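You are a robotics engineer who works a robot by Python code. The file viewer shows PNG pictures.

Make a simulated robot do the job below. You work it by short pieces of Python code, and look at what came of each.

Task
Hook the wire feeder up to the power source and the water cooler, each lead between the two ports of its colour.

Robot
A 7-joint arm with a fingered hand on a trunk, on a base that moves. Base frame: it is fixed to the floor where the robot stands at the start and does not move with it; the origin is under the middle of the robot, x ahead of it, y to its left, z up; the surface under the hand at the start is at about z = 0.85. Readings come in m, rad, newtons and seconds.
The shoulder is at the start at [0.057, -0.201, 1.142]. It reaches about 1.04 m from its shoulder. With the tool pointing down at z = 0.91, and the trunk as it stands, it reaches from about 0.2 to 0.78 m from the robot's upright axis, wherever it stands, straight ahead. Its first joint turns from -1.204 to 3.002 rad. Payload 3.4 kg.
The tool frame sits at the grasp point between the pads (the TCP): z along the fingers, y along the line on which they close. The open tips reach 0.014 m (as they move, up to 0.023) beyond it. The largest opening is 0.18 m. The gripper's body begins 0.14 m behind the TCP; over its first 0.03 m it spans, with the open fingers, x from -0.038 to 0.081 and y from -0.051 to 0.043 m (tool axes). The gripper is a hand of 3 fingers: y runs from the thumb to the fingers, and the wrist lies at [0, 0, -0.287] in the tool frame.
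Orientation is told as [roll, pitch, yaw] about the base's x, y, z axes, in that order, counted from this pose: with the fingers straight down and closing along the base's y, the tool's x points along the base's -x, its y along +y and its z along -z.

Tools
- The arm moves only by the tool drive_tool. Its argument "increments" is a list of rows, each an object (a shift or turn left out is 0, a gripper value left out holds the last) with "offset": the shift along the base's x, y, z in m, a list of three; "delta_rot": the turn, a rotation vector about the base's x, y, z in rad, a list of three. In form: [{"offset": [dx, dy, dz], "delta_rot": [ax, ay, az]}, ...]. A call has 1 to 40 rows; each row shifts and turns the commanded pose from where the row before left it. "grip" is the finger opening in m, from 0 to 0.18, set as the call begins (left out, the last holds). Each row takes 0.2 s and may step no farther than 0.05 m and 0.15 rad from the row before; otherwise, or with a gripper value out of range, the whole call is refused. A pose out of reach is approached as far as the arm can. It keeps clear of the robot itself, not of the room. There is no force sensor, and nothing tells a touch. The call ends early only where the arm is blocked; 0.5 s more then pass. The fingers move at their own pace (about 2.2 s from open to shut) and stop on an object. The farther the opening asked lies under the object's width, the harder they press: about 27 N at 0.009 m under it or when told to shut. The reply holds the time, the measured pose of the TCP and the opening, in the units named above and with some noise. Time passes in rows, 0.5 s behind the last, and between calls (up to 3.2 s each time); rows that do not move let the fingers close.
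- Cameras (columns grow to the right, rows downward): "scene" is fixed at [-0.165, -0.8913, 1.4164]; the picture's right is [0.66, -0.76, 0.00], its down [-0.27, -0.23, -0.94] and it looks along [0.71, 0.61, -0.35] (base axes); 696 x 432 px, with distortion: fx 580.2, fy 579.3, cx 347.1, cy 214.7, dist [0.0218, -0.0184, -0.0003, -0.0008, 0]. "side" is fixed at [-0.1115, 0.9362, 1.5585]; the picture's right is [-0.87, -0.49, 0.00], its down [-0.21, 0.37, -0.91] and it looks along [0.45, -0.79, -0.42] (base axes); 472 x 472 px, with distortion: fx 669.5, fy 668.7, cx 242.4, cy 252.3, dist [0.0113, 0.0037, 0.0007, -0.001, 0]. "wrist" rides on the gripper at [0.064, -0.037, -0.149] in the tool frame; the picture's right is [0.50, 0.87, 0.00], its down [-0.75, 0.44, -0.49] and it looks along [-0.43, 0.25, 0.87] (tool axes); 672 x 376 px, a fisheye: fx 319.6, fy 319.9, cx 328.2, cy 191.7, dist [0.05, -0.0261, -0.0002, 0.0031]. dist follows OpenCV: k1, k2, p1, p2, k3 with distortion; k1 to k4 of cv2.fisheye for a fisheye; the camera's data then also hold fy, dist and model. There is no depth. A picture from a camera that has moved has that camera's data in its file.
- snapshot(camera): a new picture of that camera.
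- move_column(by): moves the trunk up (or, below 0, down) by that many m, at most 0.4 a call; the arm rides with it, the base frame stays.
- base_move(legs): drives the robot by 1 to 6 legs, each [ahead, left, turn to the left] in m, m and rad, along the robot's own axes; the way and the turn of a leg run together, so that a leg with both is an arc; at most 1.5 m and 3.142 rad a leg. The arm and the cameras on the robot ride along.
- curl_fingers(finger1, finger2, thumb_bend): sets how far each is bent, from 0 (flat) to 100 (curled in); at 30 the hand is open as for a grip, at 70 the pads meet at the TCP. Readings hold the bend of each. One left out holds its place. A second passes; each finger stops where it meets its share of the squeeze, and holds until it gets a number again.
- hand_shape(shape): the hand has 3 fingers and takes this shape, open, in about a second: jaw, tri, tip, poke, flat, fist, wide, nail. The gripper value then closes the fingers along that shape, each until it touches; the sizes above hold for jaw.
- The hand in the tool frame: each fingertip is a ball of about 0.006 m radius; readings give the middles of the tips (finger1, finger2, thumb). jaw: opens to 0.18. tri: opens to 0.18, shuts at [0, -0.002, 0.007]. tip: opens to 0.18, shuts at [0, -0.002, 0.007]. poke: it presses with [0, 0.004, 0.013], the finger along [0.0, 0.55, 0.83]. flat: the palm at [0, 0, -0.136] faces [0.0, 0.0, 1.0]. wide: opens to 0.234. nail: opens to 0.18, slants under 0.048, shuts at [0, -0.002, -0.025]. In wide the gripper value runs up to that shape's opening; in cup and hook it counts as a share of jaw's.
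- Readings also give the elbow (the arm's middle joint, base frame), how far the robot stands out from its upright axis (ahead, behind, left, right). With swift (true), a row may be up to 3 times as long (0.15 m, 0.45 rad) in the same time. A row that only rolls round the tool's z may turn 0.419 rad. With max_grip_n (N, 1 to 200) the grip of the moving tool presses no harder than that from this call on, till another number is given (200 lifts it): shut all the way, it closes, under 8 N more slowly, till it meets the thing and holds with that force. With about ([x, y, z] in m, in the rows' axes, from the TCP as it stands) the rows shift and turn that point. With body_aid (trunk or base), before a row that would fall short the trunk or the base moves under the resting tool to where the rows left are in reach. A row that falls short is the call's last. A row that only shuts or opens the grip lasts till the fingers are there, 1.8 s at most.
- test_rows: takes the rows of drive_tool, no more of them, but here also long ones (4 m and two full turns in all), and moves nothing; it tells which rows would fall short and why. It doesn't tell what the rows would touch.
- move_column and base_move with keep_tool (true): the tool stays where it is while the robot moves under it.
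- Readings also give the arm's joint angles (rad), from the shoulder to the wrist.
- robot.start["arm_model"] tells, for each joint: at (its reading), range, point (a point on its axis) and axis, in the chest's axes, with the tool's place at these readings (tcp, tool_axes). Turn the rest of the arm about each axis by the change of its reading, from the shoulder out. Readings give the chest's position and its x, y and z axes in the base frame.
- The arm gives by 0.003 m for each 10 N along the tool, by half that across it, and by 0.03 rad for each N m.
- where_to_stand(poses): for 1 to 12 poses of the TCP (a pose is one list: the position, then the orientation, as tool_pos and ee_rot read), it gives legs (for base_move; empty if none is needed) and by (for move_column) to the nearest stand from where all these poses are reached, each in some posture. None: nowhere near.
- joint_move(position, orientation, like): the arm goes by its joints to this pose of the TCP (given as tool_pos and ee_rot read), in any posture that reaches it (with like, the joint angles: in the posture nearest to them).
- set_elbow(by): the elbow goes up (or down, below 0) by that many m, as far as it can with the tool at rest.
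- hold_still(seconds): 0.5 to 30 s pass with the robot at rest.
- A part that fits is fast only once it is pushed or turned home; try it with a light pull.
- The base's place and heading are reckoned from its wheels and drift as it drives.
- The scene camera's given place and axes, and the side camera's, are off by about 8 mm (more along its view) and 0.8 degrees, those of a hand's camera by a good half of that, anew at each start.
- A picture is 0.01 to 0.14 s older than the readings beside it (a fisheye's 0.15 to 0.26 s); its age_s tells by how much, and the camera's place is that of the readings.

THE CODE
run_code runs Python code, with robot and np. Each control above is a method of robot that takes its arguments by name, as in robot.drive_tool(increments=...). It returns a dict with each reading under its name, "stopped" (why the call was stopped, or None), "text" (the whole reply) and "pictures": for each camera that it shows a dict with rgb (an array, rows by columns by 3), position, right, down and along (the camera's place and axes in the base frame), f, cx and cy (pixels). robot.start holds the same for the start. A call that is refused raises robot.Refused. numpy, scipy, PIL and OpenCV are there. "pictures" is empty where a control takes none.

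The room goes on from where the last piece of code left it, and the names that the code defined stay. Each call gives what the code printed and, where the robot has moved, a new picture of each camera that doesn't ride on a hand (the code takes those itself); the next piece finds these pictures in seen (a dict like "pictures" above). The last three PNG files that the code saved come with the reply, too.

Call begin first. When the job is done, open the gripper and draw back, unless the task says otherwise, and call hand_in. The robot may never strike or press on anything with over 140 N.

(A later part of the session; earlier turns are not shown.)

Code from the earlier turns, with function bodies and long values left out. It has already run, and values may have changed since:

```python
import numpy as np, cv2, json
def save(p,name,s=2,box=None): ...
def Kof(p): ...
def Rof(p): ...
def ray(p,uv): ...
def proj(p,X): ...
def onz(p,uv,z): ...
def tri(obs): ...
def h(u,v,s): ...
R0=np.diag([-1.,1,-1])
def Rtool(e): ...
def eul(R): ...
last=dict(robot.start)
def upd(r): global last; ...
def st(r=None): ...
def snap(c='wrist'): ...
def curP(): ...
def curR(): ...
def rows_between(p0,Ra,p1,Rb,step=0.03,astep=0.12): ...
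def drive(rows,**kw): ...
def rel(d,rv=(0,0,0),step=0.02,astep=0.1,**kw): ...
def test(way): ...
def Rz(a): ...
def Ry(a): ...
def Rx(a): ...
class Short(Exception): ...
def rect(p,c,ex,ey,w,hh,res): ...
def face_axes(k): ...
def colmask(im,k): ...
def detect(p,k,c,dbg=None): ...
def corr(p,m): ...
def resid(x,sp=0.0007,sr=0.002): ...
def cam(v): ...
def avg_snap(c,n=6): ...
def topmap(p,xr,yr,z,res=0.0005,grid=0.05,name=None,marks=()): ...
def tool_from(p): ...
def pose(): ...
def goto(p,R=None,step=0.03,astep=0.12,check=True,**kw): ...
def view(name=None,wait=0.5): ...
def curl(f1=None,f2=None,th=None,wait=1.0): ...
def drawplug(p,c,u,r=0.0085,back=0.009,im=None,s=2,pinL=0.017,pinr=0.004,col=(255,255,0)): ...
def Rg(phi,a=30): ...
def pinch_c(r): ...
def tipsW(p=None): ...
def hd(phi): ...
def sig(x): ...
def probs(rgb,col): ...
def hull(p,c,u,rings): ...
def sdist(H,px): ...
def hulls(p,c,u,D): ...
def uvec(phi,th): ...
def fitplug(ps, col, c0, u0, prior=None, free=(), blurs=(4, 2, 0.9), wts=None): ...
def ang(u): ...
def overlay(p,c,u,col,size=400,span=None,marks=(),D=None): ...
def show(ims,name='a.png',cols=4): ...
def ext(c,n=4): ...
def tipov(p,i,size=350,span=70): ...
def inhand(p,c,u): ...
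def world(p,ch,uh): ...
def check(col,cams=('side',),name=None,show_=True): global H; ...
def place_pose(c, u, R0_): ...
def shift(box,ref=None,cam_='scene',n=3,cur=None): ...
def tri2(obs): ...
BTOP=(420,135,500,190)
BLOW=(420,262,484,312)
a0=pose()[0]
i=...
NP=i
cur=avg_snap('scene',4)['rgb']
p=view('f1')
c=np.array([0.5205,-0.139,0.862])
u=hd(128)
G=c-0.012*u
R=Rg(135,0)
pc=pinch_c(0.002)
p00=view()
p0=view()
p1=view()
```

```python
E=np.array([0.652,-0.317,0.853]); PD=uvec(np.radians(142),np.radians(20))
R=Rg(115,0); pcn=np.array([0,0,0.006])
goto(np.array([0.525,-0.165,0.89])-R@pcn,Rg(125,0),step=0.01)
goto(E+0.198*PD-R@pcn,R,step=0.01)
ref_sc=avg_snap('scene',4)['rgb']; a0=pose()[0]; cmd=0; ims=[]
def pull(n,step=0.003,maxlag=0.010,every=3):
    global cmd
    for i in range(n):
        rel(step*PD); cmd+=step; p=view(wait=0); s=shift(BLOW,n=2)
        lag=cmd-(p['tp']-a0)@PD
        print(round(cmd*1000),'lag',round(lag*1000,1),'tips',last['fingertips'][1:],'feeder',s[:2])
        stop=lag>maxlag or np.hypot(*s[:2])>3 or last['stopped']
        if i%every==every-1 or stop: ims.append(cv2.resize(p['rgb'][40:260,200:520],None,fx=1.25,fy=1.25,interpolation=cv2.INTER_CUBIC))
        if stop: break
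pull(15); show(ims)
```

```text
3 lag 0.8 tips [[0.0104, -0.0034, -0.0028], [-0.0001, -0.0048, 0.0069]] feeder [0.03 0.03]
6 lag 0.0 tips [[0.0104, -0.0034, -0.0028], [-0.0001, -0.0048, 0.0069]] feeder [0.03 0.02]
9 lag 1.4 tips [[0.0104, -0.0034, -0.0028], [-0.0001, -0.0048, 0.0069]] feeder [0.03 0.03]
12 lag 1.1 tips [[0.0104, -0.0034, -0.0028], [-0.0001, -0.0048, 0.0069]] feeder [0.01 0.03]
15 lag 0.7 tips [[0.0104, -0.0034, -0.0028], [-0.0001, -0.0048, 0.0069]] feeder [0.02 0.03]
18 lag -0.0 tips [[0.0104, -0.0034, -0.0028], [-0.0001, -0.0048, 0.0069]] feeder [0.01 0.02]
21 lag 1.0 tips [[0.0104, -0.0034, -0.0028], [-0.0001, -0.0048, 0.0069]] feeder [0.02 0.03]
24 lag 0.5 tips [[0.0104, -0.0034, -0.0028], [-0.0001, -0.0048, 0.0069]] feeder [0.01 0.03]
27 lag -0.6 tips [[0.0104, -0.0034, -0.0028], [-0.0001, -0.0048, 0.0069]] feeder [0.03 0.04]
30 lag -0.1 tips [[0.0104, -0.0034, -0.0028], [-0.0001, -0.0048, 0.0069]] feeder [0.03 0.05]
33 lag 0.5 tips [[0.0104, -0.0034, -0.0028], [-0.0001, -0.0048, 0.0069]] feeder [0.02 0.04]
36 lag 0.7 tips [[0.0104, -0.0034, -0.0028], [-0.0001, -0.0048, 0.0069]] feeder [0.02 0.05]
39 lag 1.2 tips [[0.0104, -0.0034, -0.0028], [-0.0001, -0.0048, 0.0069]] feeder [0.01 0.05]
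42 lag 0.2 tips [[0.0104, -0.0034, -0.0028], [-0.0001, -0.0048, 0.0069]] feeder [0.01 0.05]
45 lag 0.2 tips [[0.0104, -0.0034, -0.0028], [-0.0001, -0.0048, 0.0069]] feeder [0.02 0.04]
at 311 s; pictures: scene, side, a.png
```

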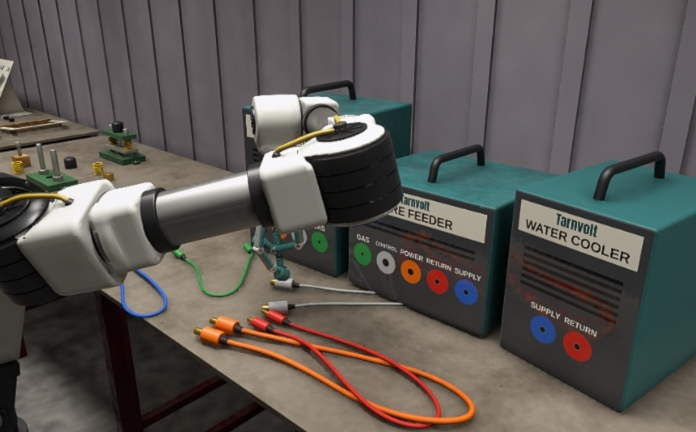

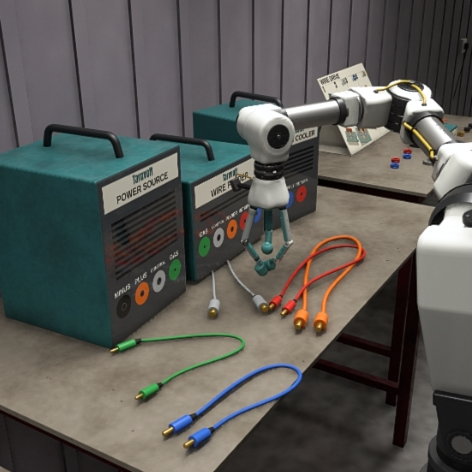

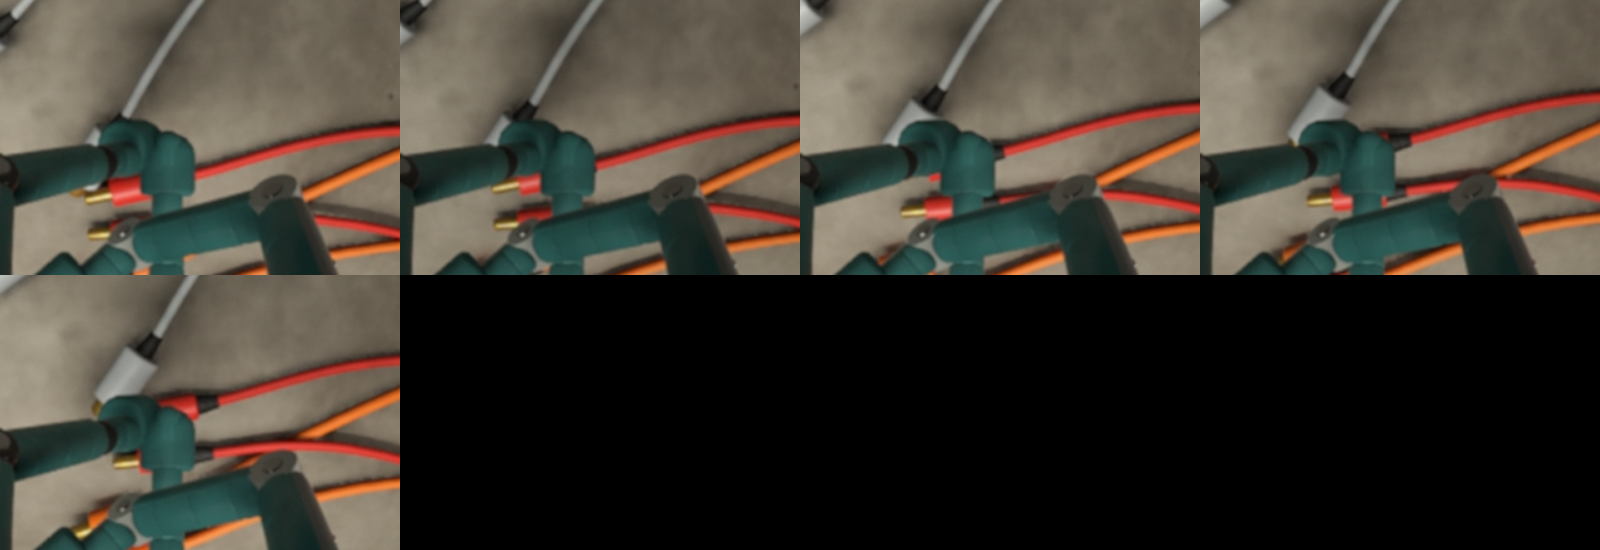

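```python
rel([0,0,0.03]); curl(None,45,45); upd(robot.hand_shape(shape='jaw'))
goto([0.49,-0.17,0.97],Ry(-20)@Rz(150)@R0); p=view('f2')
topmap(p,(0.40,0.68),(-0.36,-0.02),0.861,0.0004,0.02,'a.png');
```

```text
goto err [0.0036 0.0008 0.0002] 0.01 None
at 317 s; pictures: scene, side, a.png
```

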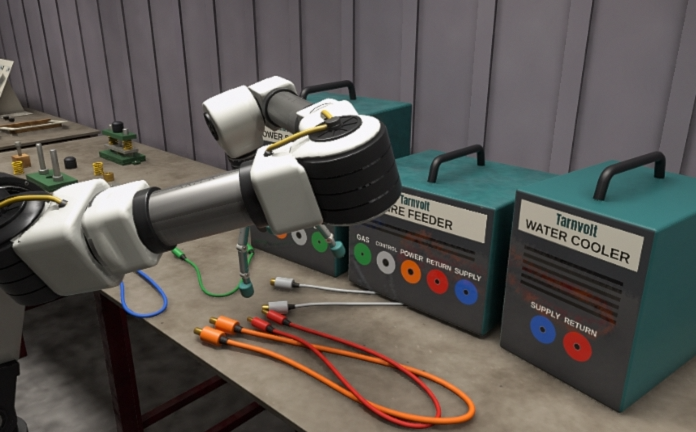

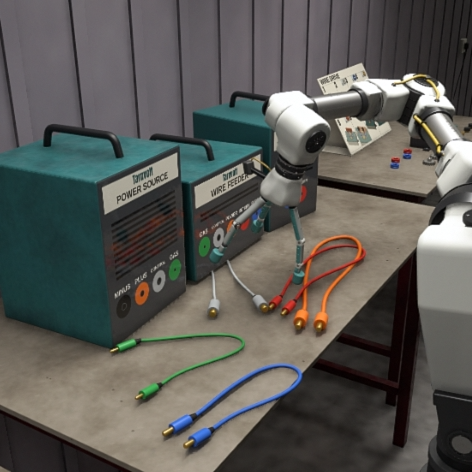

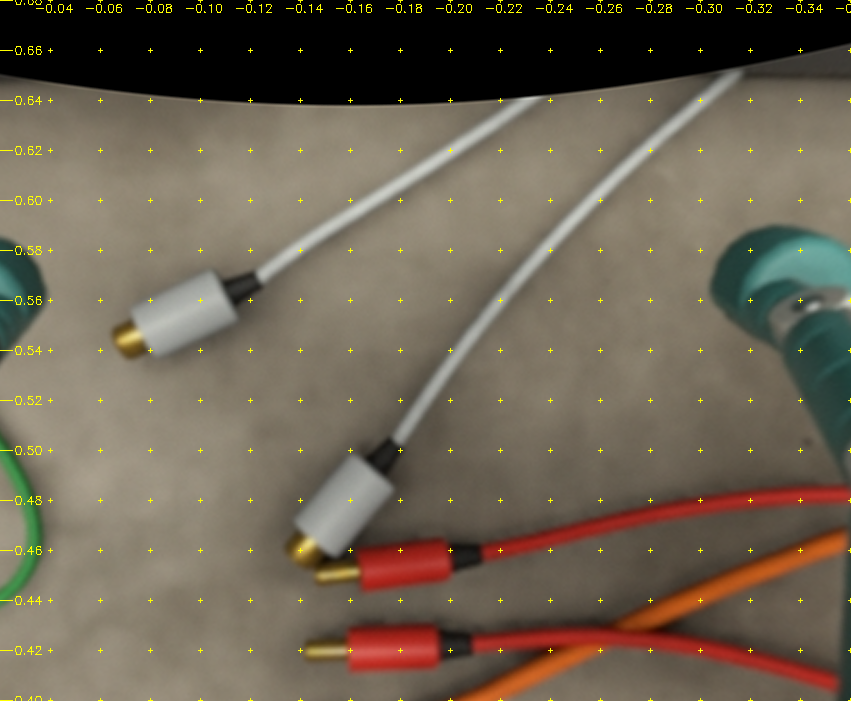

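```python
upd(robot.drive_tool(increments=[{}],grip=0.03))
R=Rz(146)@R0; tipc=np.array([0,0,0.007]); G=np.array([0.520,-0.189,0.862])
goto(G+[0,0,0.04]-R@tipc,R,step=0.02); goto(G+[0,0,0.002]-R@tipc,R,step=0.008)
z0=pose()[0][2]
for i in range(1,9):
    rel([0,0,-0.001]); tp,tR=pose(); lag=tp[2]-(z0-0.001*i); print(i,round(lag*1000,1),round(tp[2]-0.007,4))
    if lag>0.0012: break
rel([0,0,0.001])
p0=view(); upd(robot.drive_tool(increments=[{}],grip=0.0)); p1=view(); st(); print(p1['tp'])
sd=ext('side')
show([cv2.resize(q['rgb'][70:230,220:460],None,fx=2,fy=2,interpolation=cv2.INTER_CUBIC) for q in(p0,p1)]+[cv2.resize(sd['rgb'][255:319,205:301],None,fx=5,fy=5,interpolation=cv2.INTER_CUBIC)])
```

```text
goto err [-0.0033 -0.0011  0.0021] 0.005 None
1 -0.0 0.861
2 1.0 0.861
3 0.8 0.8599
4 1.4 0.8594
t 327.9 pos [0.5206, -0.1893, 0.8646] rot [0.0, -0.001, 2.551] open 0.0 bend [71.0, 71.0, 71.0] 
 tips [[0.0026, 0.0031, 0.0058], [-0.0019, 0.0042, 0.0059], [0.001, -0.0038, 0.0063]] 
 q [1.967, 0.88, -1.894, 1.798, -1.431, 1.424, -0.098] elbow [0.317, -0.479, 1.2057]
[ 0.5205 -0.1897  0.8654]
at 328 s; pictures: scene, side, a.png
```

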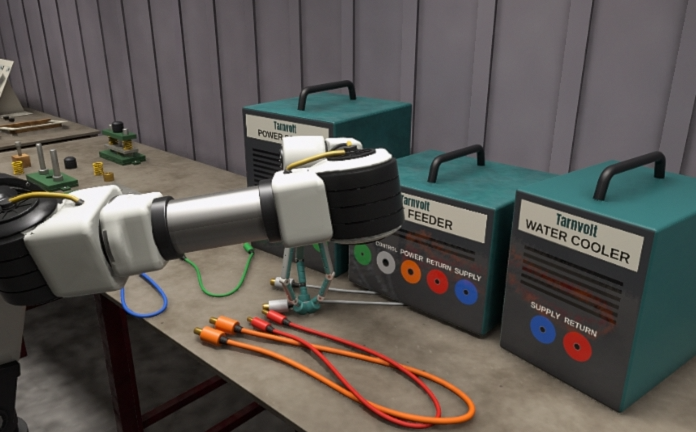

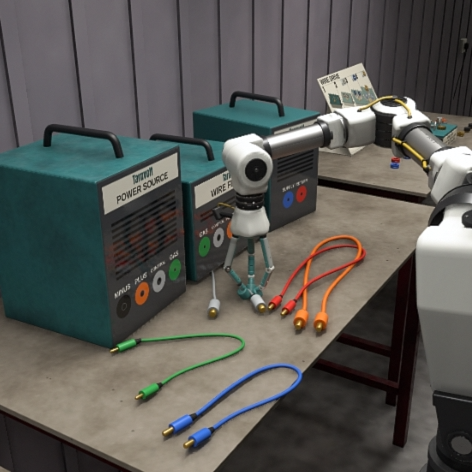

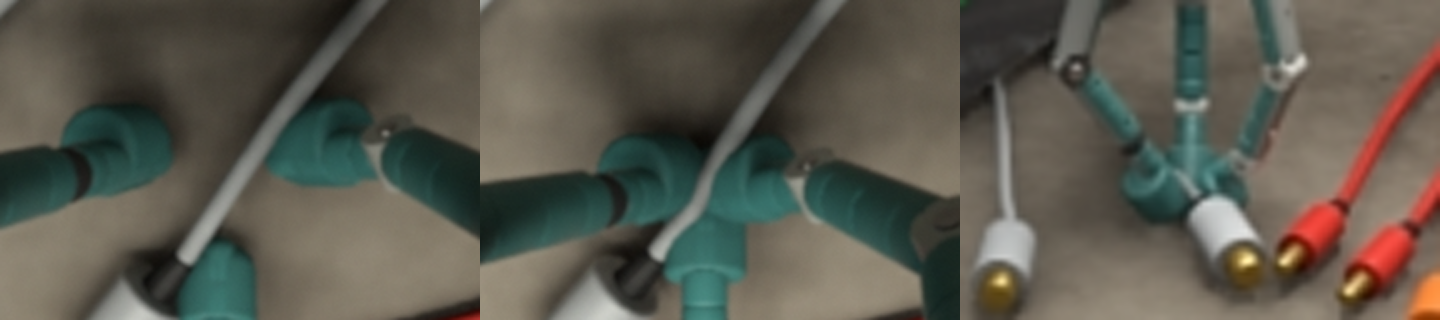

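```python
PD=uvec(np.radians(138),np.radians(25))
R=Rz(140)@Ry(25)@R0; tipc=np.array([0,0,0.0])
goto([0.523,-0.193,0.89],Rz(144)@Ry(8)@R0,step=0.008)
goto(E+0.188*PD,R,step=0.008,astep=0.06)
ref_sc=avg_snap('scene',4)['rgb']; a0=pose()[0]; cmd=0; ims=[]
def pull(n,step=0.003,maxlag=0.010,every=3):
    global cmd
    for i in range(n):
        rel(step*PD); cmd+=step; p=view(wait=0); s=shift(BLOW,n=2)
        lag=cmd-(p['tp']-a0)@PD
        print(round(cmd*1000),'lag',round(lag*1000,1),'tips',(np.array(last['fingertips'])*1000).round().astype(int).tolist(),'feeder',s[:2])
        stop=lag>maxlag or np.hypot(*s[:2])>3 or last['stopped']
        if i%every==every-1 or stop: ims.append(cv2.resize(p['rgb'][40:260,200:520],None,fx=1.25,fy=1.25,interpolation=cv2.INTER_CUBIC))
        if stop: break
pull(12,maxlag=0.007); show(ims)
```

```text
goto err [ 0.0008 -0.0033 -0.0019] 0.004 None
3 lag 4.0 tips [[3, 3, 6], [-2, 3, 6], [1, -4, 6]] feeder [ 0.05 -0.06]
6 lag 6.1 tips [[2, 3, 7], [-2, 3, 6], [1, -4, 6]] feeder [ 0.06 -0.12]
9 lag 8.4 tips [[2, 3, 7], [-2, 3, 6], [1, -4, 6]] feeder [ 0.04 -0.2 ]
at 335 s; pictures: scene, side, a.png
```

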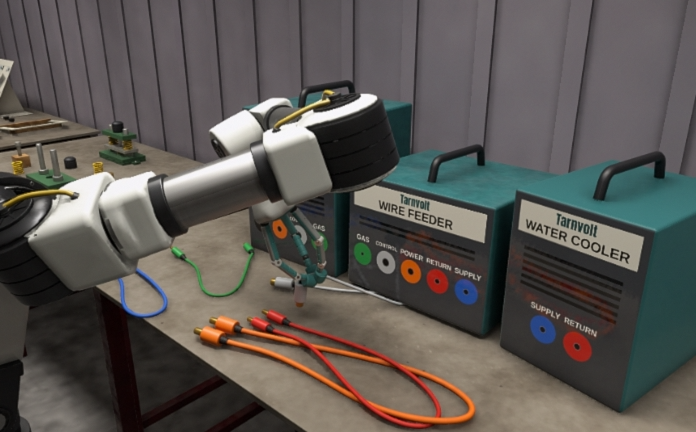

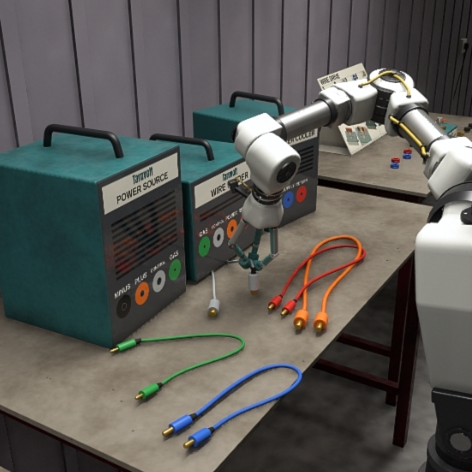

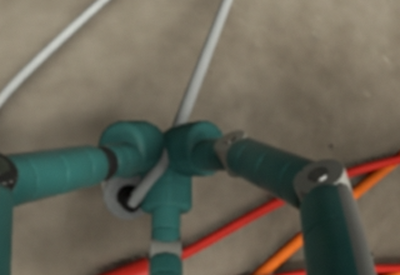

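```python
print(last['chest position'])
upd(robot.hold_still(seconds=3)); p=view(wait=0); print('lag after wait',round((cmd-(p['tp']-a0)@PD)*1000,1),(p['tp']-a0-cmd*PD)*1000)
ims=[]; pull(8,step=0.002,maxlag=0.0135,every=2); print(last['chest position']); show(ims)
save(ext('scene'),'b.png',4,(250,230,450,330))
```

```text
[0.0446, -0.0102, 1.145]
lag after wait 8.4 [ 5.943  -4.6633 -3.6354]
11 lag 8.8 tips [[2, 3, 7], [-2, 3, 6], [1, -4, 6]] feeder [ 0.04 -0.24]
13 lag 10.4 tips [[2, 3, 7], [-2, 3, 6], [1, -4, 6]] feeder [ 0.02 -0.25]
15 lag 12.1 tips [[2, 3, 7], [-2, 3, 6], [1, -4, 6]] feeder [ 0.01 -0.28]
17 lag 14.1 tips [[2, 3, 9], [-2, 3, 6], [1, -4, 6]] feeder [-0.01 -0.31]
[0.0467, -0.0118, 1.1447]
at 344 s; pictures: scene, side, a.png, b.png
```

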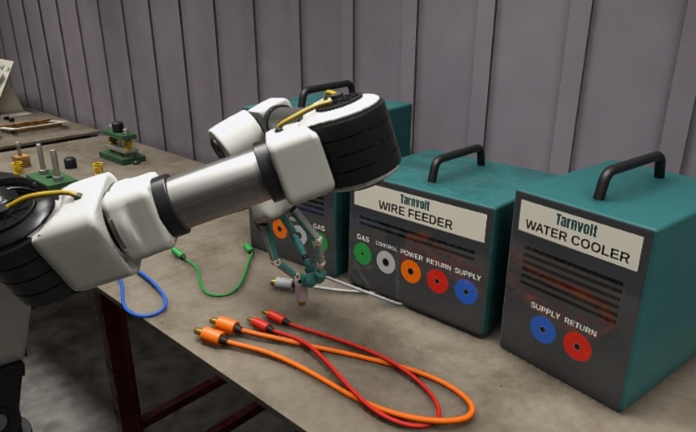

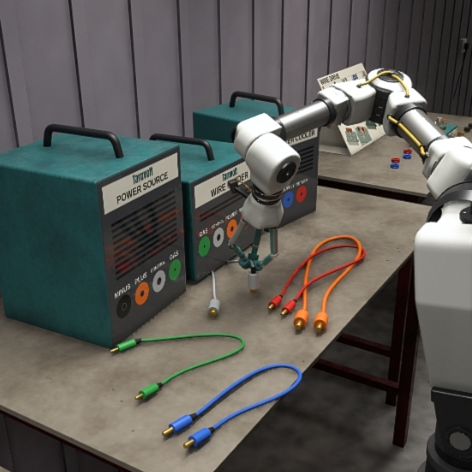

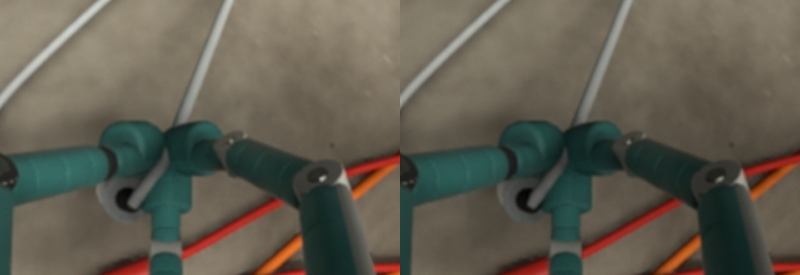

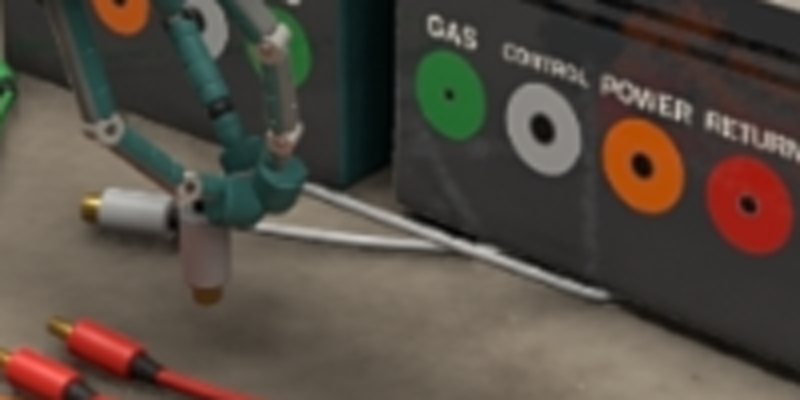

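```python
rel(-0.032*PD,step=0.008); p=view(); print(p['tp'],np.linalg.norm(p['tp']-E),last['chest position'])
PD=hd(128); R=Rz(132)@Ry(22)@R0
goto(np.r_[(E+0.174*PD)[:2],0.90],R,step=0.008)
goto(np.r_[(E+0.174*PD)[:2],0.872],R,step=0.008); print(last['chest position'])
ref_sc=avg_snap('scene',4)['rgb']; a0=pose()[0]; cmd=0; ims=[]
pull(14,step=0.002,maxlag=0.0085,every=4); print(last['chest position']); show(ims)
save(ext('scene'),'b.png',4,(250,230,450,330))
```

```text
[ 0.535  -0.2118  0.9256] 0.1732778075831219 [0.0393, -0.0051, 1.1448]
goto err [ 0.0012 -0.      0.0046] 0.005 None
goto err [ 0.     -0.0027 -0.0034] 0.004 None
[0.0379, -0.0047, 1.1536]
2 lag -0.2 tips [[3, 1, 7], [2, 7, 6], [1, -4, 6]] feeder [0.03 0.03]
4 lag -1.4 tips [[3, 1, 7], [2, 7, 6], [1, -4, 6]] feeder [0.01 0.04]
6 lag -1.6 tips [[3, 1, 7], [2, 7, 6], [1, -4, 6]] feeder [0.02 0.04]
8 lag -1.9 tips [[3, 1, 7], [2, 7, 6], [1, -4, 6]] feeder [0.02 0.04]
10 lag -0.6 tips [[3, 1, 7], [3, 7, 6], [1, -4, 6]] feeder [0.03 0.04]
12 lag -0.9 tips [[4, 1, 7], [2, 6, 5], [1, -4, 6]] feeder [0.02 0.03]
14 lag 0.5 tips [[4, 0, 7], [4, 5, 5], [1, -4, 6]] feeder [0.02 0.03]
16 lag 0.5 tips [[5, 0, 6], [5, 5, 4], [0, -2, 6]] feeder [0.03 0.03]
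18 lag 1.9 tips [[6, 1, 7], [5, 4, 5], [0, -2, 6]] feeder [0.03 0.04]
20 lag 4.3 tips [[6, 1, 7], [5, 4, 5], [0, -2, 6]] feeder [0.05 0.02]
22 lag 4.1 tips [[8, -1, 7], [6, 3, 5], [0, -3, 5]] feeder [ 0.05 -0.07]
24 lag 4.3 tips [[9, -6, 7], [14, 4, 1], [-1, 3, 3]] feeder [ 0.06 -0.11]
26 lag 6.0 tips [[9, -6, 7], [14, 4, 1], [-1, 3, 3]] feeder [ 0.07 -0.12]
28 lag 7.3 tips [[9, -7, 7], [15, 4, 2], [0, 4, 2]] feeder [ 0.07 -0.16]
[0.0405, -0.0097, 1.1531]
at 360 s; pictures: scene, side, a.png, b.png
```

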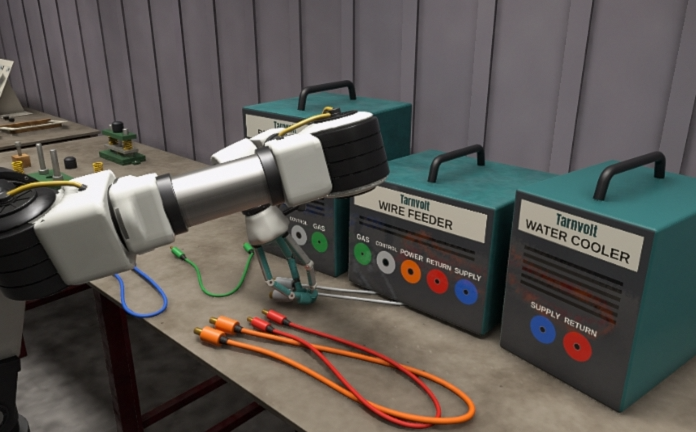

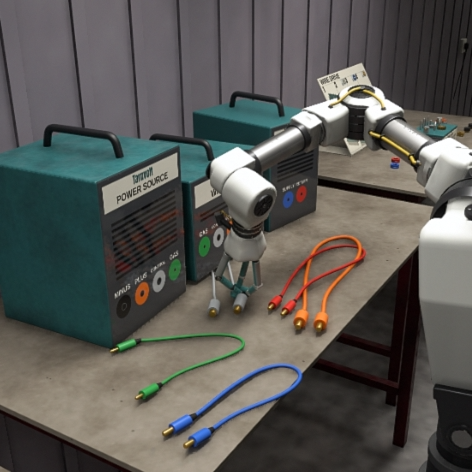

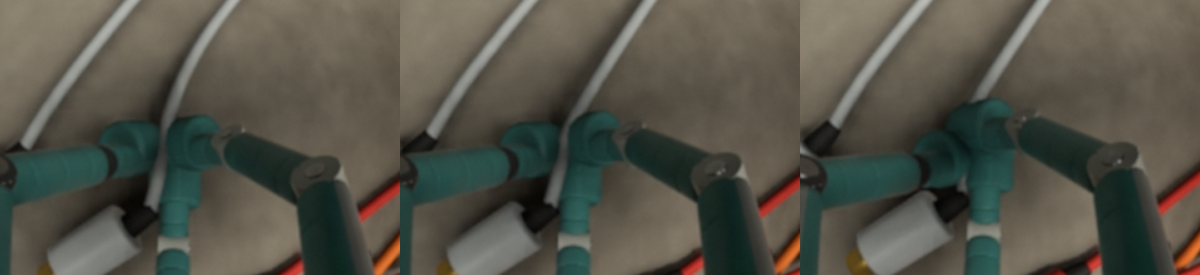

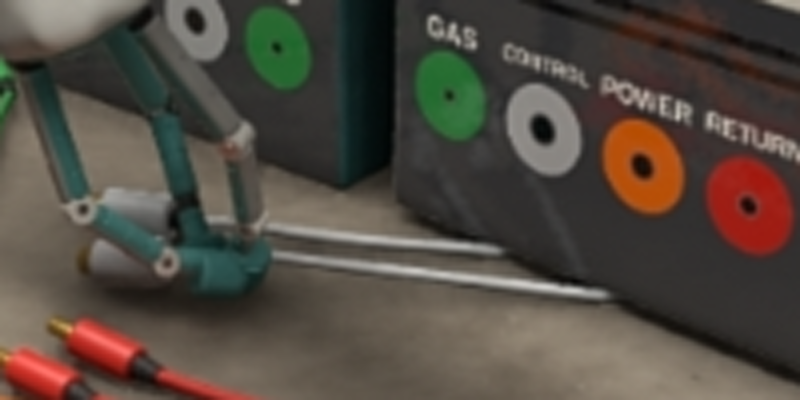

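```python
ims=[]
pull(10,step=0.002,maxlag=0.0108,every=3); print(last['chest position']); show(ims)
save(ext('scene'),'b.png',4,(250,230,450,330))
```

```text
30 lag 9.0 tips [[9, -7, 7], [16, 4, 1], [0, 4, 2]] feeder [ 0.06 -0.17]
32 lag 10.2 tips [[4, -10, 4], [21, 3, -2], [0, 6, 2]] feeder [ 0.04 -0.21]
34 lag 11.7 tips [[4, -9, 4], [21, 3, -2], [0, 8, 2]] feeder [ 0.04 -0.23]
[0.0405, -0.0108, 1.1524]
at 361 s; pictures: scene, side, a.png, b.png
```

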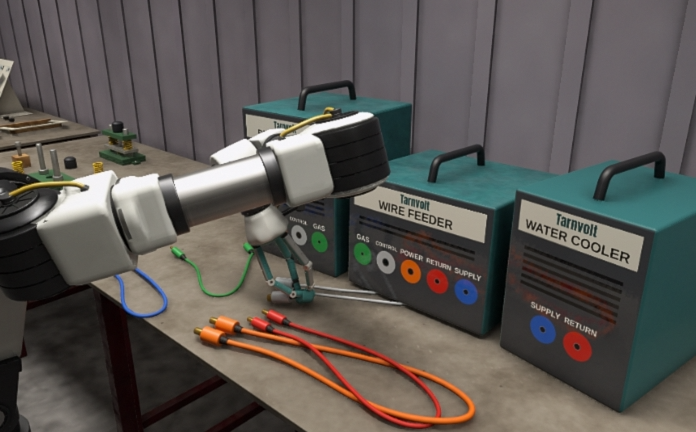

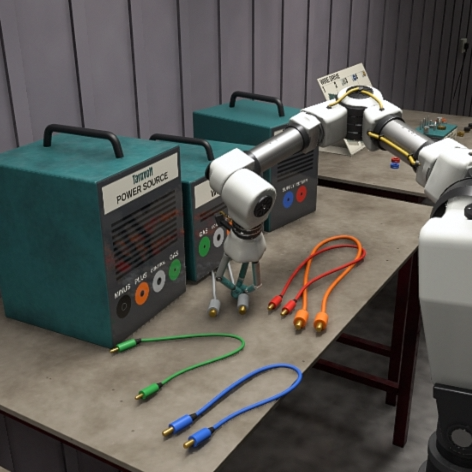

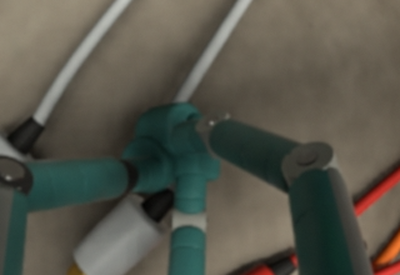

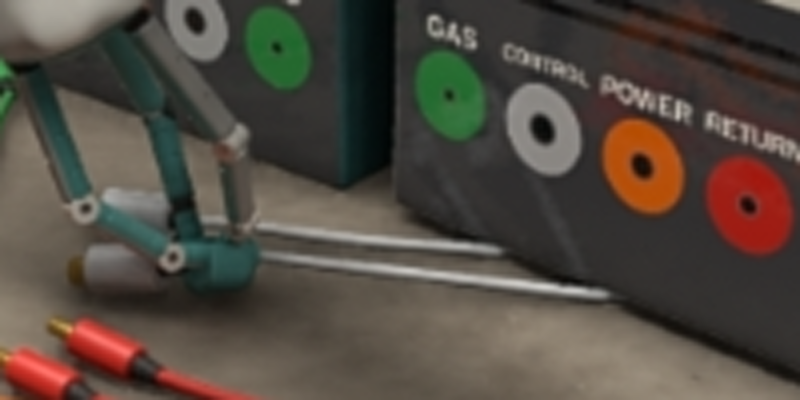

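```python
rel(-0.036*PD,step=0.006); st(); p=view()
rel([0.004,-0.005,0.025],step=0.006); p2=view(); st()
sd=ext('side')
show([cv2.resize(q['rgb'][70:230,220:460],None,fx=2,fy=2,interpolation=cv2.INTER_CUBIC) for q in(p,p2)]+[cv2.resize(sd['rgb'][250:314,195:291],None,fx=5,fy=5,interpolation=cv2.INTER_CUBIC)])
```

```text
t 362.9 pos [0.5454, -0.1815, 0.8682] rot [0.001, 0.386, 2.306] open 0.0 bend [81.0, 82.0, 76.0] 
 tips [[-0.0213, -0.0231, -0.0073], [0.036, -0.0056, -0.0106], [-0.0001, 0.0225, -0.0027]] 
 q [1.974, 0.693, -1.916, 1.906, -1.763, 1.524, 0.469] elbow [0.3611, -0.4259, 1.2327]
t 365.9 pos [0.5506, -0.1856, 0.8929] rot [0.001, 0.386, 2.306] open 0.0 bend [81.0, 83.0, 76.0] 
 tips [[-0.0216, -0.0228, -0.009], [0.0369, -0.0057, -0.0104], [0.0004, 0.0217, -0.0038]] 
 q [2.007, 0.712, -1.878, 1.897, -1.73, 1.567, 0.429] elbow [0.3534, -0.429, 1.2357]
at 367 s; pictures: scene, side, a.png
```

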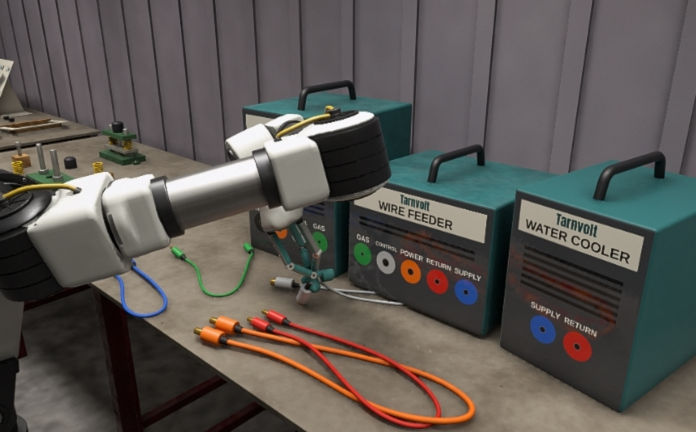

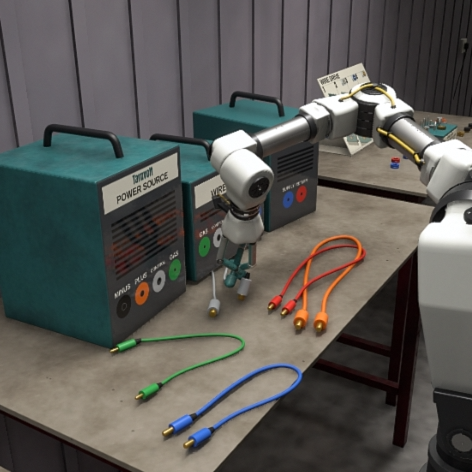

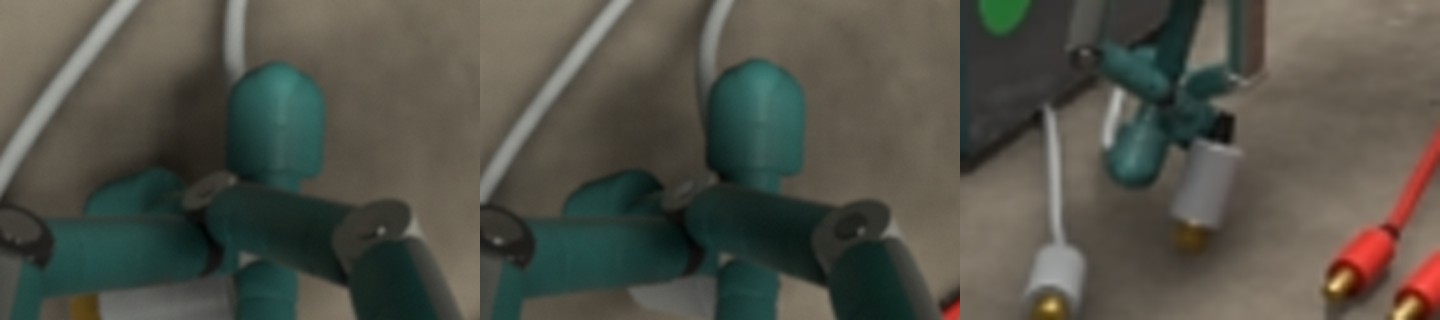

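```python
rel([-0.004,0,-0.006]); upd(robot.drive_tool(increments=[{}]*5,grip=0.02)); st(); p=view()
upd(robot.drive_tool(increments=[{}]*4,grip=0.05)); st(); p2=view()
sd=ext('side')
show([cv2.resize(q['rgb'][70:230,220:460],None,fx=2,fy=2,interpolation=cv2.INTER_CUBIC) for q in(p,p2)]+[cv2.resize(sd['rgb'][250:314,195:291],None,fx=5,fy=5,interpolation=cv2.INTER_CUBIC)])
```

```text
t 371.6 pos [0.5455, -0.1879, 0.8864] rot [0.001, 0.386, 2.304] open 0.0195 bend [66.0, 65.0, 66.0] 
 tips [[0.0139, 0.008, 0.007], [-0.0149, 0.0077, 0.0084], [0.0007, -0.0176, 0.0066]] 
 q [2.0, 0.716, -1.881, 1.913, -1.738, 1.564, 0.443] elbow [0.3483, -0.4308, 1.2348]
t 374.1 pos [0.5455, -0.1879, 0.8864] rot [0.001, 0.386, 2.304] open 0.0481 bend [59.0, 59.0, 59.0] 
 tips [[0.0262, 0.0153, 0.0065], [-0.0275, 0.0155, 0.0083], [0.0005, -0.0311, 0.0083]] 
 q [2.0, 0.716, -1.881, 1.913, -1.738, 1.564, 0.443] elbow [0.3483, -0.4308, 1.2348]
at 375 s; pictures: scene, side, a.png
```

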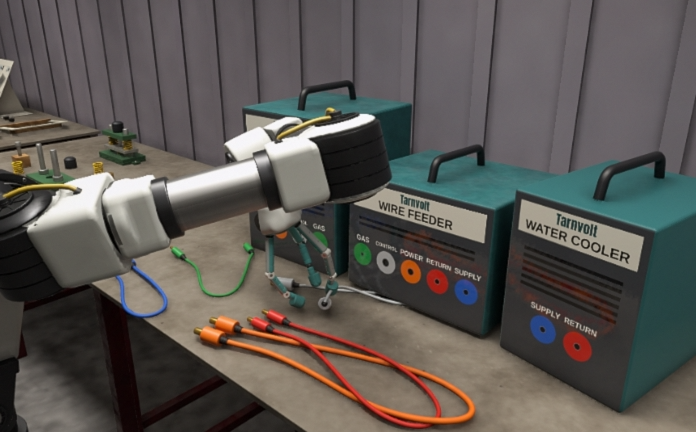

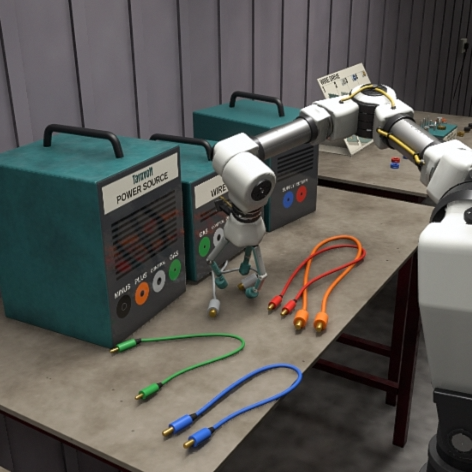

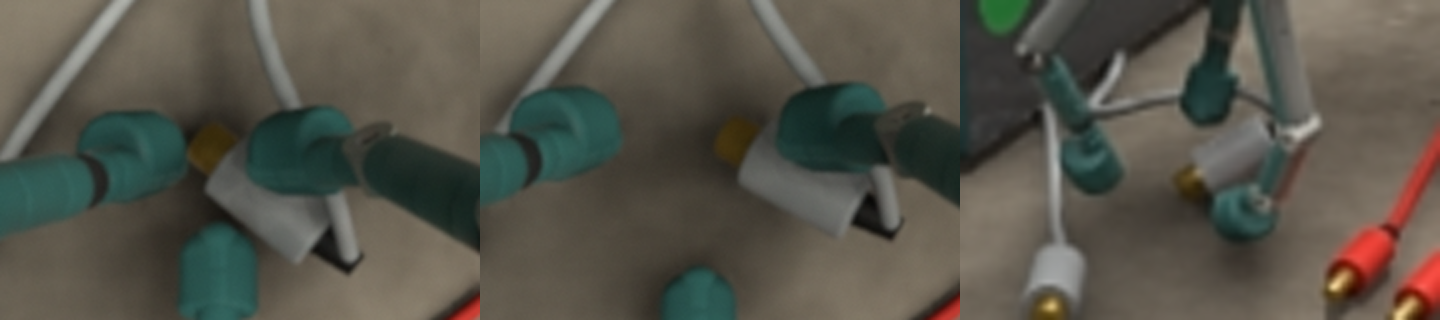

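```python
rel([-0.005,0.005,0.008]); upd(robot.drive_tool(increments=[{}]*4,grip=0.08)); p=view()
rel([-0.0,-0.01,0.04],step=0.008); p2=view(); st()
sd=ext('side')
show([cv2.resize(q['rgb'][20:260,180:540],None,fx=4/3,fy=4/3,interpolation=cv2.INTER_CUBIC) for q in(p,p2)]+[cv2.resize(sd['rgb'][250:314,195:291],None,fx=5,fy=5,interpolation=cv2.INTER_CUBIC)])
```

```text
t 380.2 pos [0.5413, -0.1927, 0.9339] rot [-0.001, 0.386, 2.302] open 0.08 bend [52.0, 52.0, 52.0] 
 tips [[0.0409, 0.0226, 0.0065], [-0.0398, 0.0229, 0.008], [-0.0002, -0.0467, 0.0081]] 
 q [2.065, 0.742, -1.834, 1.918, -1.674, 1.628, 0.4] elbow [0.3432, -0.4387, 1.2547]
at 381 s; pictures: scene, side, a.png
```

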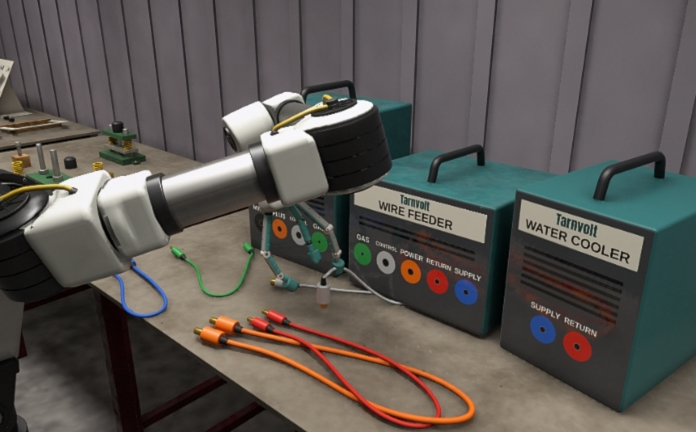

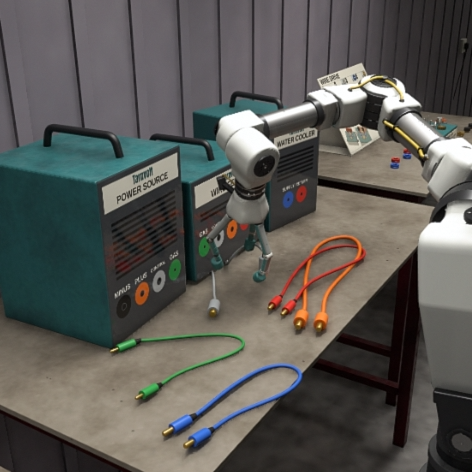

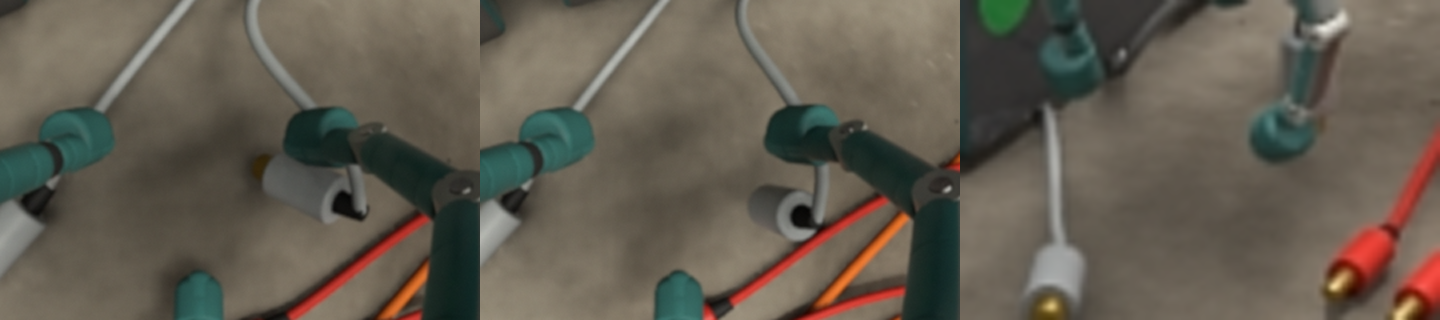

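```python
upd(robot.drive_tool(increments=[{}]*4,grip=0.02)); p=view()
rel([0,0.01,-0.045],step=0.008); p2=view()
rel([0.012,0.022,0.0],step=0.008); p3=view(); st()
sc=ext('scene')
show([cv2.resize(q['rgb'][20:260,180:540],None,fx=4/3,fy=4/3,interpolation=cv2.INTER_CUBIC) for q in(p,p2,p3)]+[cv2.resize(sc['rgb'][250:330,280:400],None,fx=4,fy=4,interpolation=cv2.INTER_CUBIC)],cols=2)
```

```text
t 389.3 pos [0.5517, -0.1607, 0.8893] rot [0.002, 0.386, 2.305] open 0.0205 bend [66.0, 65.0, 65.0] 
 tips [[0.0133, 0.0079, 0.0071], [-0.0158, 0.008, 0.0083], [0.0002, -0.0154, 0.0077]] 
 q [1.974, 0.648, -1.845, 1.869, -1.731, 1.587, 0.466] elbow [0.3701, -0.4075, 1.2309]
at 389 s; pictures: scene, side, a.png
```

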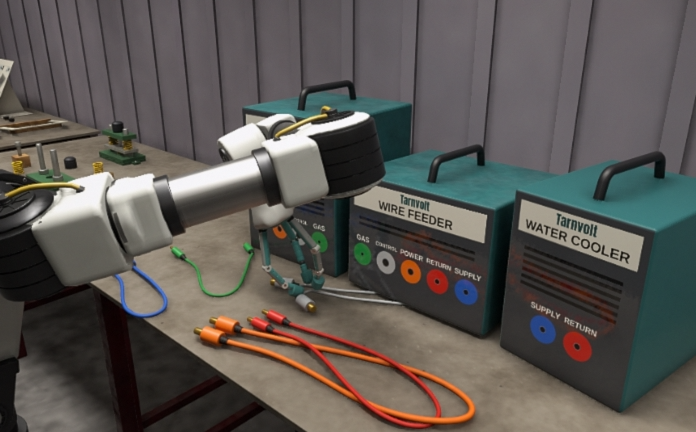

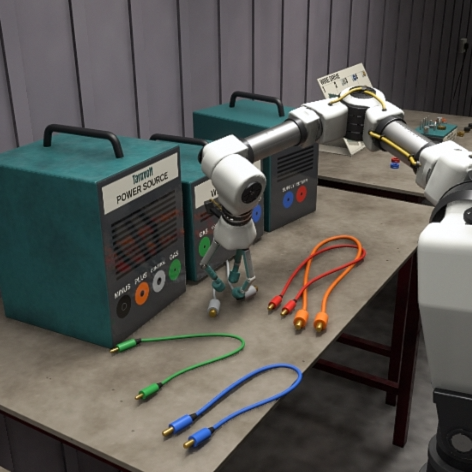

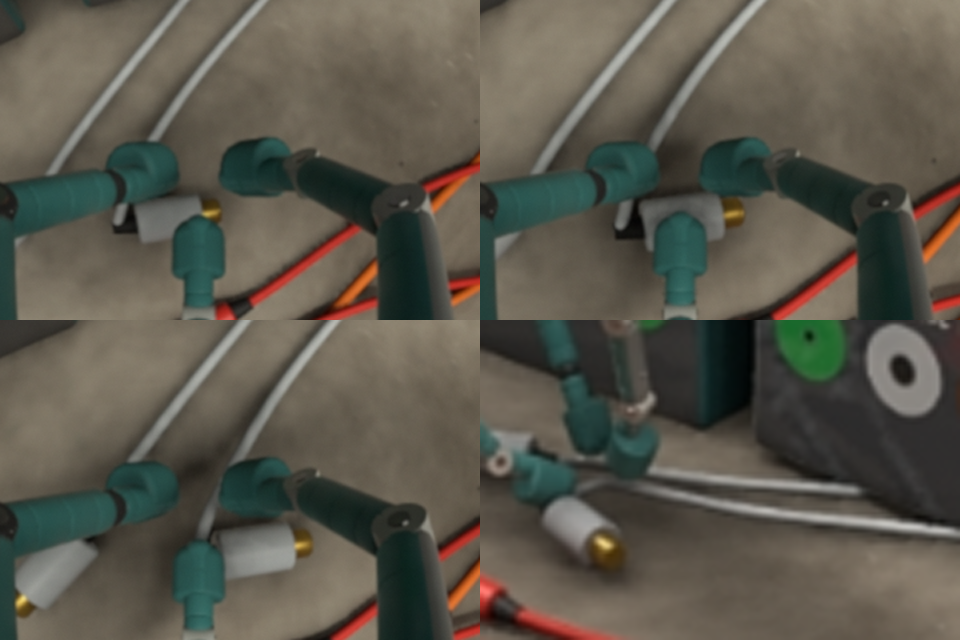

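```python
rel([-0.02,0,0.05],step=0.01); upd(robot.drive_tool(increments=[{}]*2,grip=0.18))
goto([0.50,-0.20,0.97],Ry(-25)@Rz(150)@R0); p=view('f3')
goto([0.48,-0.12,0.96],Rz(150)@R0); p2=view('f4')
goto([0.42,-0.05,1.0],Rz(150)@R0)
sc=ext('scene'); sd=ext('side')
show([topmap(q,(0.46,0.67),(-0.34,-0.06),0.855,0.0004,0.02) for q in (p,p2)])
show([cv2.resize(sc['rgb'][250:330,260:420],None,fx=5,fy=5,interpolation=cv2.INTER_CUBIC),cv2.resize(sd['rgb'][245:325,190:290],None,fx=5,fy=5,interpolation=cv2.INTER_CUBIC)],'b.png')
```

```text
goto err [-0.0006  0.0024  0.0027] 0.005 None
goto err [ 0.0025 -0.0018 -0.002 ] 0.003 None
at 399 s; pictures: scene, side, a.png, b.png
```

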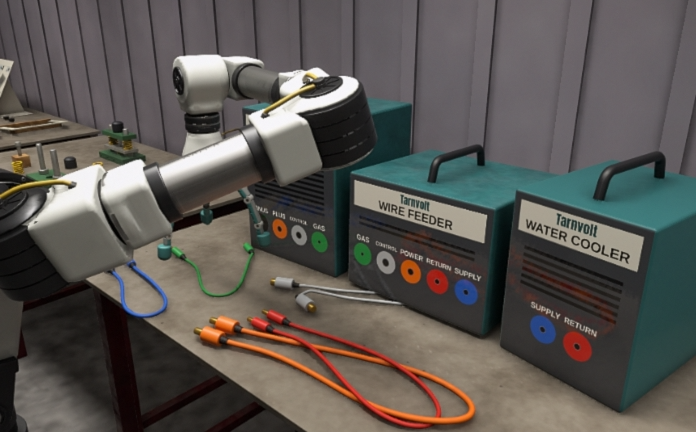

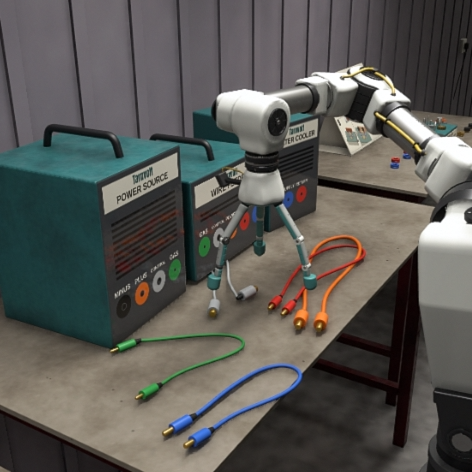

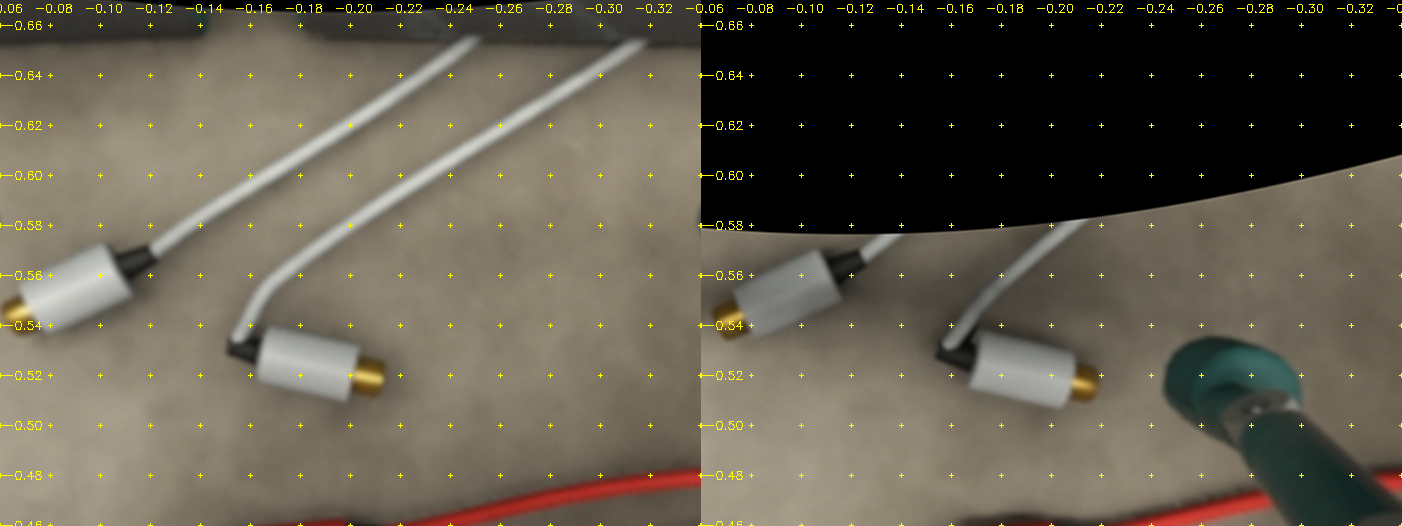

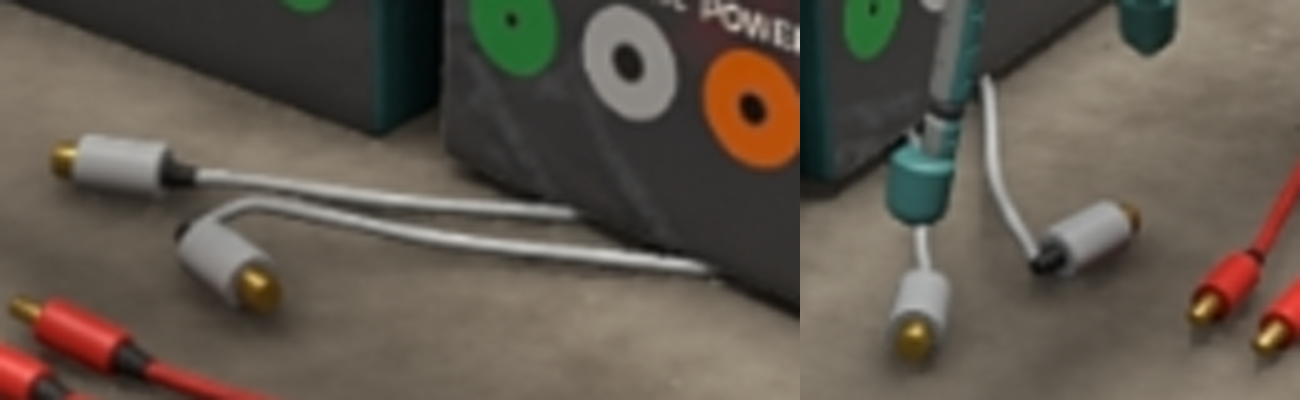

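```python
def tri_curve(pA,XA,pB,polyB):
    # XA: 3D points on rays of camera A; polyB: pixel polyline in B
    polyB=np.array(polyB,float); d=np.linspace(0,1,40)[:,None]; pb=np.vstack([a+(b-a)*d for a,b in zip(polyB[:-1],polyB[1:])]); out=[]
    for X in XA:
        dd=np.array(X)-pA['position']; zs=np.linspace(0.85,0.92,141); P=pA['position']+dd*((zs-pA['position'][2])/dd[2])[:,None]
        e=np.linalg.norm(proj(pB,P)[:,None]-pb[None],axis=2).min(1); out.append((P[e.argmin()],round(e.min(),1)))
    return out
poly=[h(*uv,5)+[260,250] for uv in((195,235),(225,213),(255,203),(300,208),(370,224),(450,243),(550,257),(700,268))]
for o in tri_curve(cam('f3'),[(0.535,-0.155,0.855),(0.556,-0.168,0.855),(0.568,-0.184,0.855),(0.58,-0.2,0.855),(0.606,-0.24,0.855),(0.628,-0.275,0.855)],sc,poly): print(o)
```

```text
(array([ 0.5341, -0.1562,  0.863 ]), np.float64(0.1))
(array([ 0.5525, -0.1699,  0.8735]), np.float64(0.0))
(array([ 0.5642, -0.1848,  0.8715]), np.float64(0.0))
(array([ 0.5769, -0.1999,  0.8665]), np.float64(0.1))
(array([ 0.6055, -0.2398,  0.8565]), np.float64(0.1))
(array([ 0.6284, -0.2753,  0.854 ]), np.float64(0.2))
at 399 s; pictures: none, as the robot has not moved
```

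```python
goto([0.46,-0.2,0.98],Rz(80)@R0); upd(robot.drive_tool(increments=[{}]*2,grip=0.03))
R=Ry(-5)@Rz(8)@R0; tipc=np.array([0,0,0.007]); G=np.array([0.573,-0.195,0.862])-0.003*hd(38)
goto([0.50,-0.2,0.93],R); print(last['stands out']); st()
goto(G+[0,0,0.04]-R@tipc,R,step=0.015); print(last['stands out']); p00=view()
goto(G+[0,0,0.002]-R@tipc,R,step=0.008); p0=view(); print(p0['tp']+p0['tR']@tipc-G)
show([cv2.resize(q['rgb'][50:250,190:490],None,fx=2,fy=2,interpolation=cv2.INTER_CUBIC) for q in(p00,p0)])
```

```text
[0.577, 0.255, 0.238, 0.584]
t 407.7 pos [0.4991, -0.2003, 0.9307] rot [-0.007, -0.085, 0.143] open 0.0303 bend [64.0, 64.0, 63.0] 
 tips [[0.0181, 0.0099, 0.0069], [-0.0189, 0.0098, 0.0077], [-0.0005, -0.0212, 0.0071]] 
 q [2.053, 0.97, -1.826, 1.925, -1.435, 1.494, 2.361] elbow [0.2845, -0.5008, 1.2282]
[0.643, 0.255, 0.238, 0.556]
[-0.001  -0.001   0.0021]
at 412 s; pictures: scene, side, a.png
```

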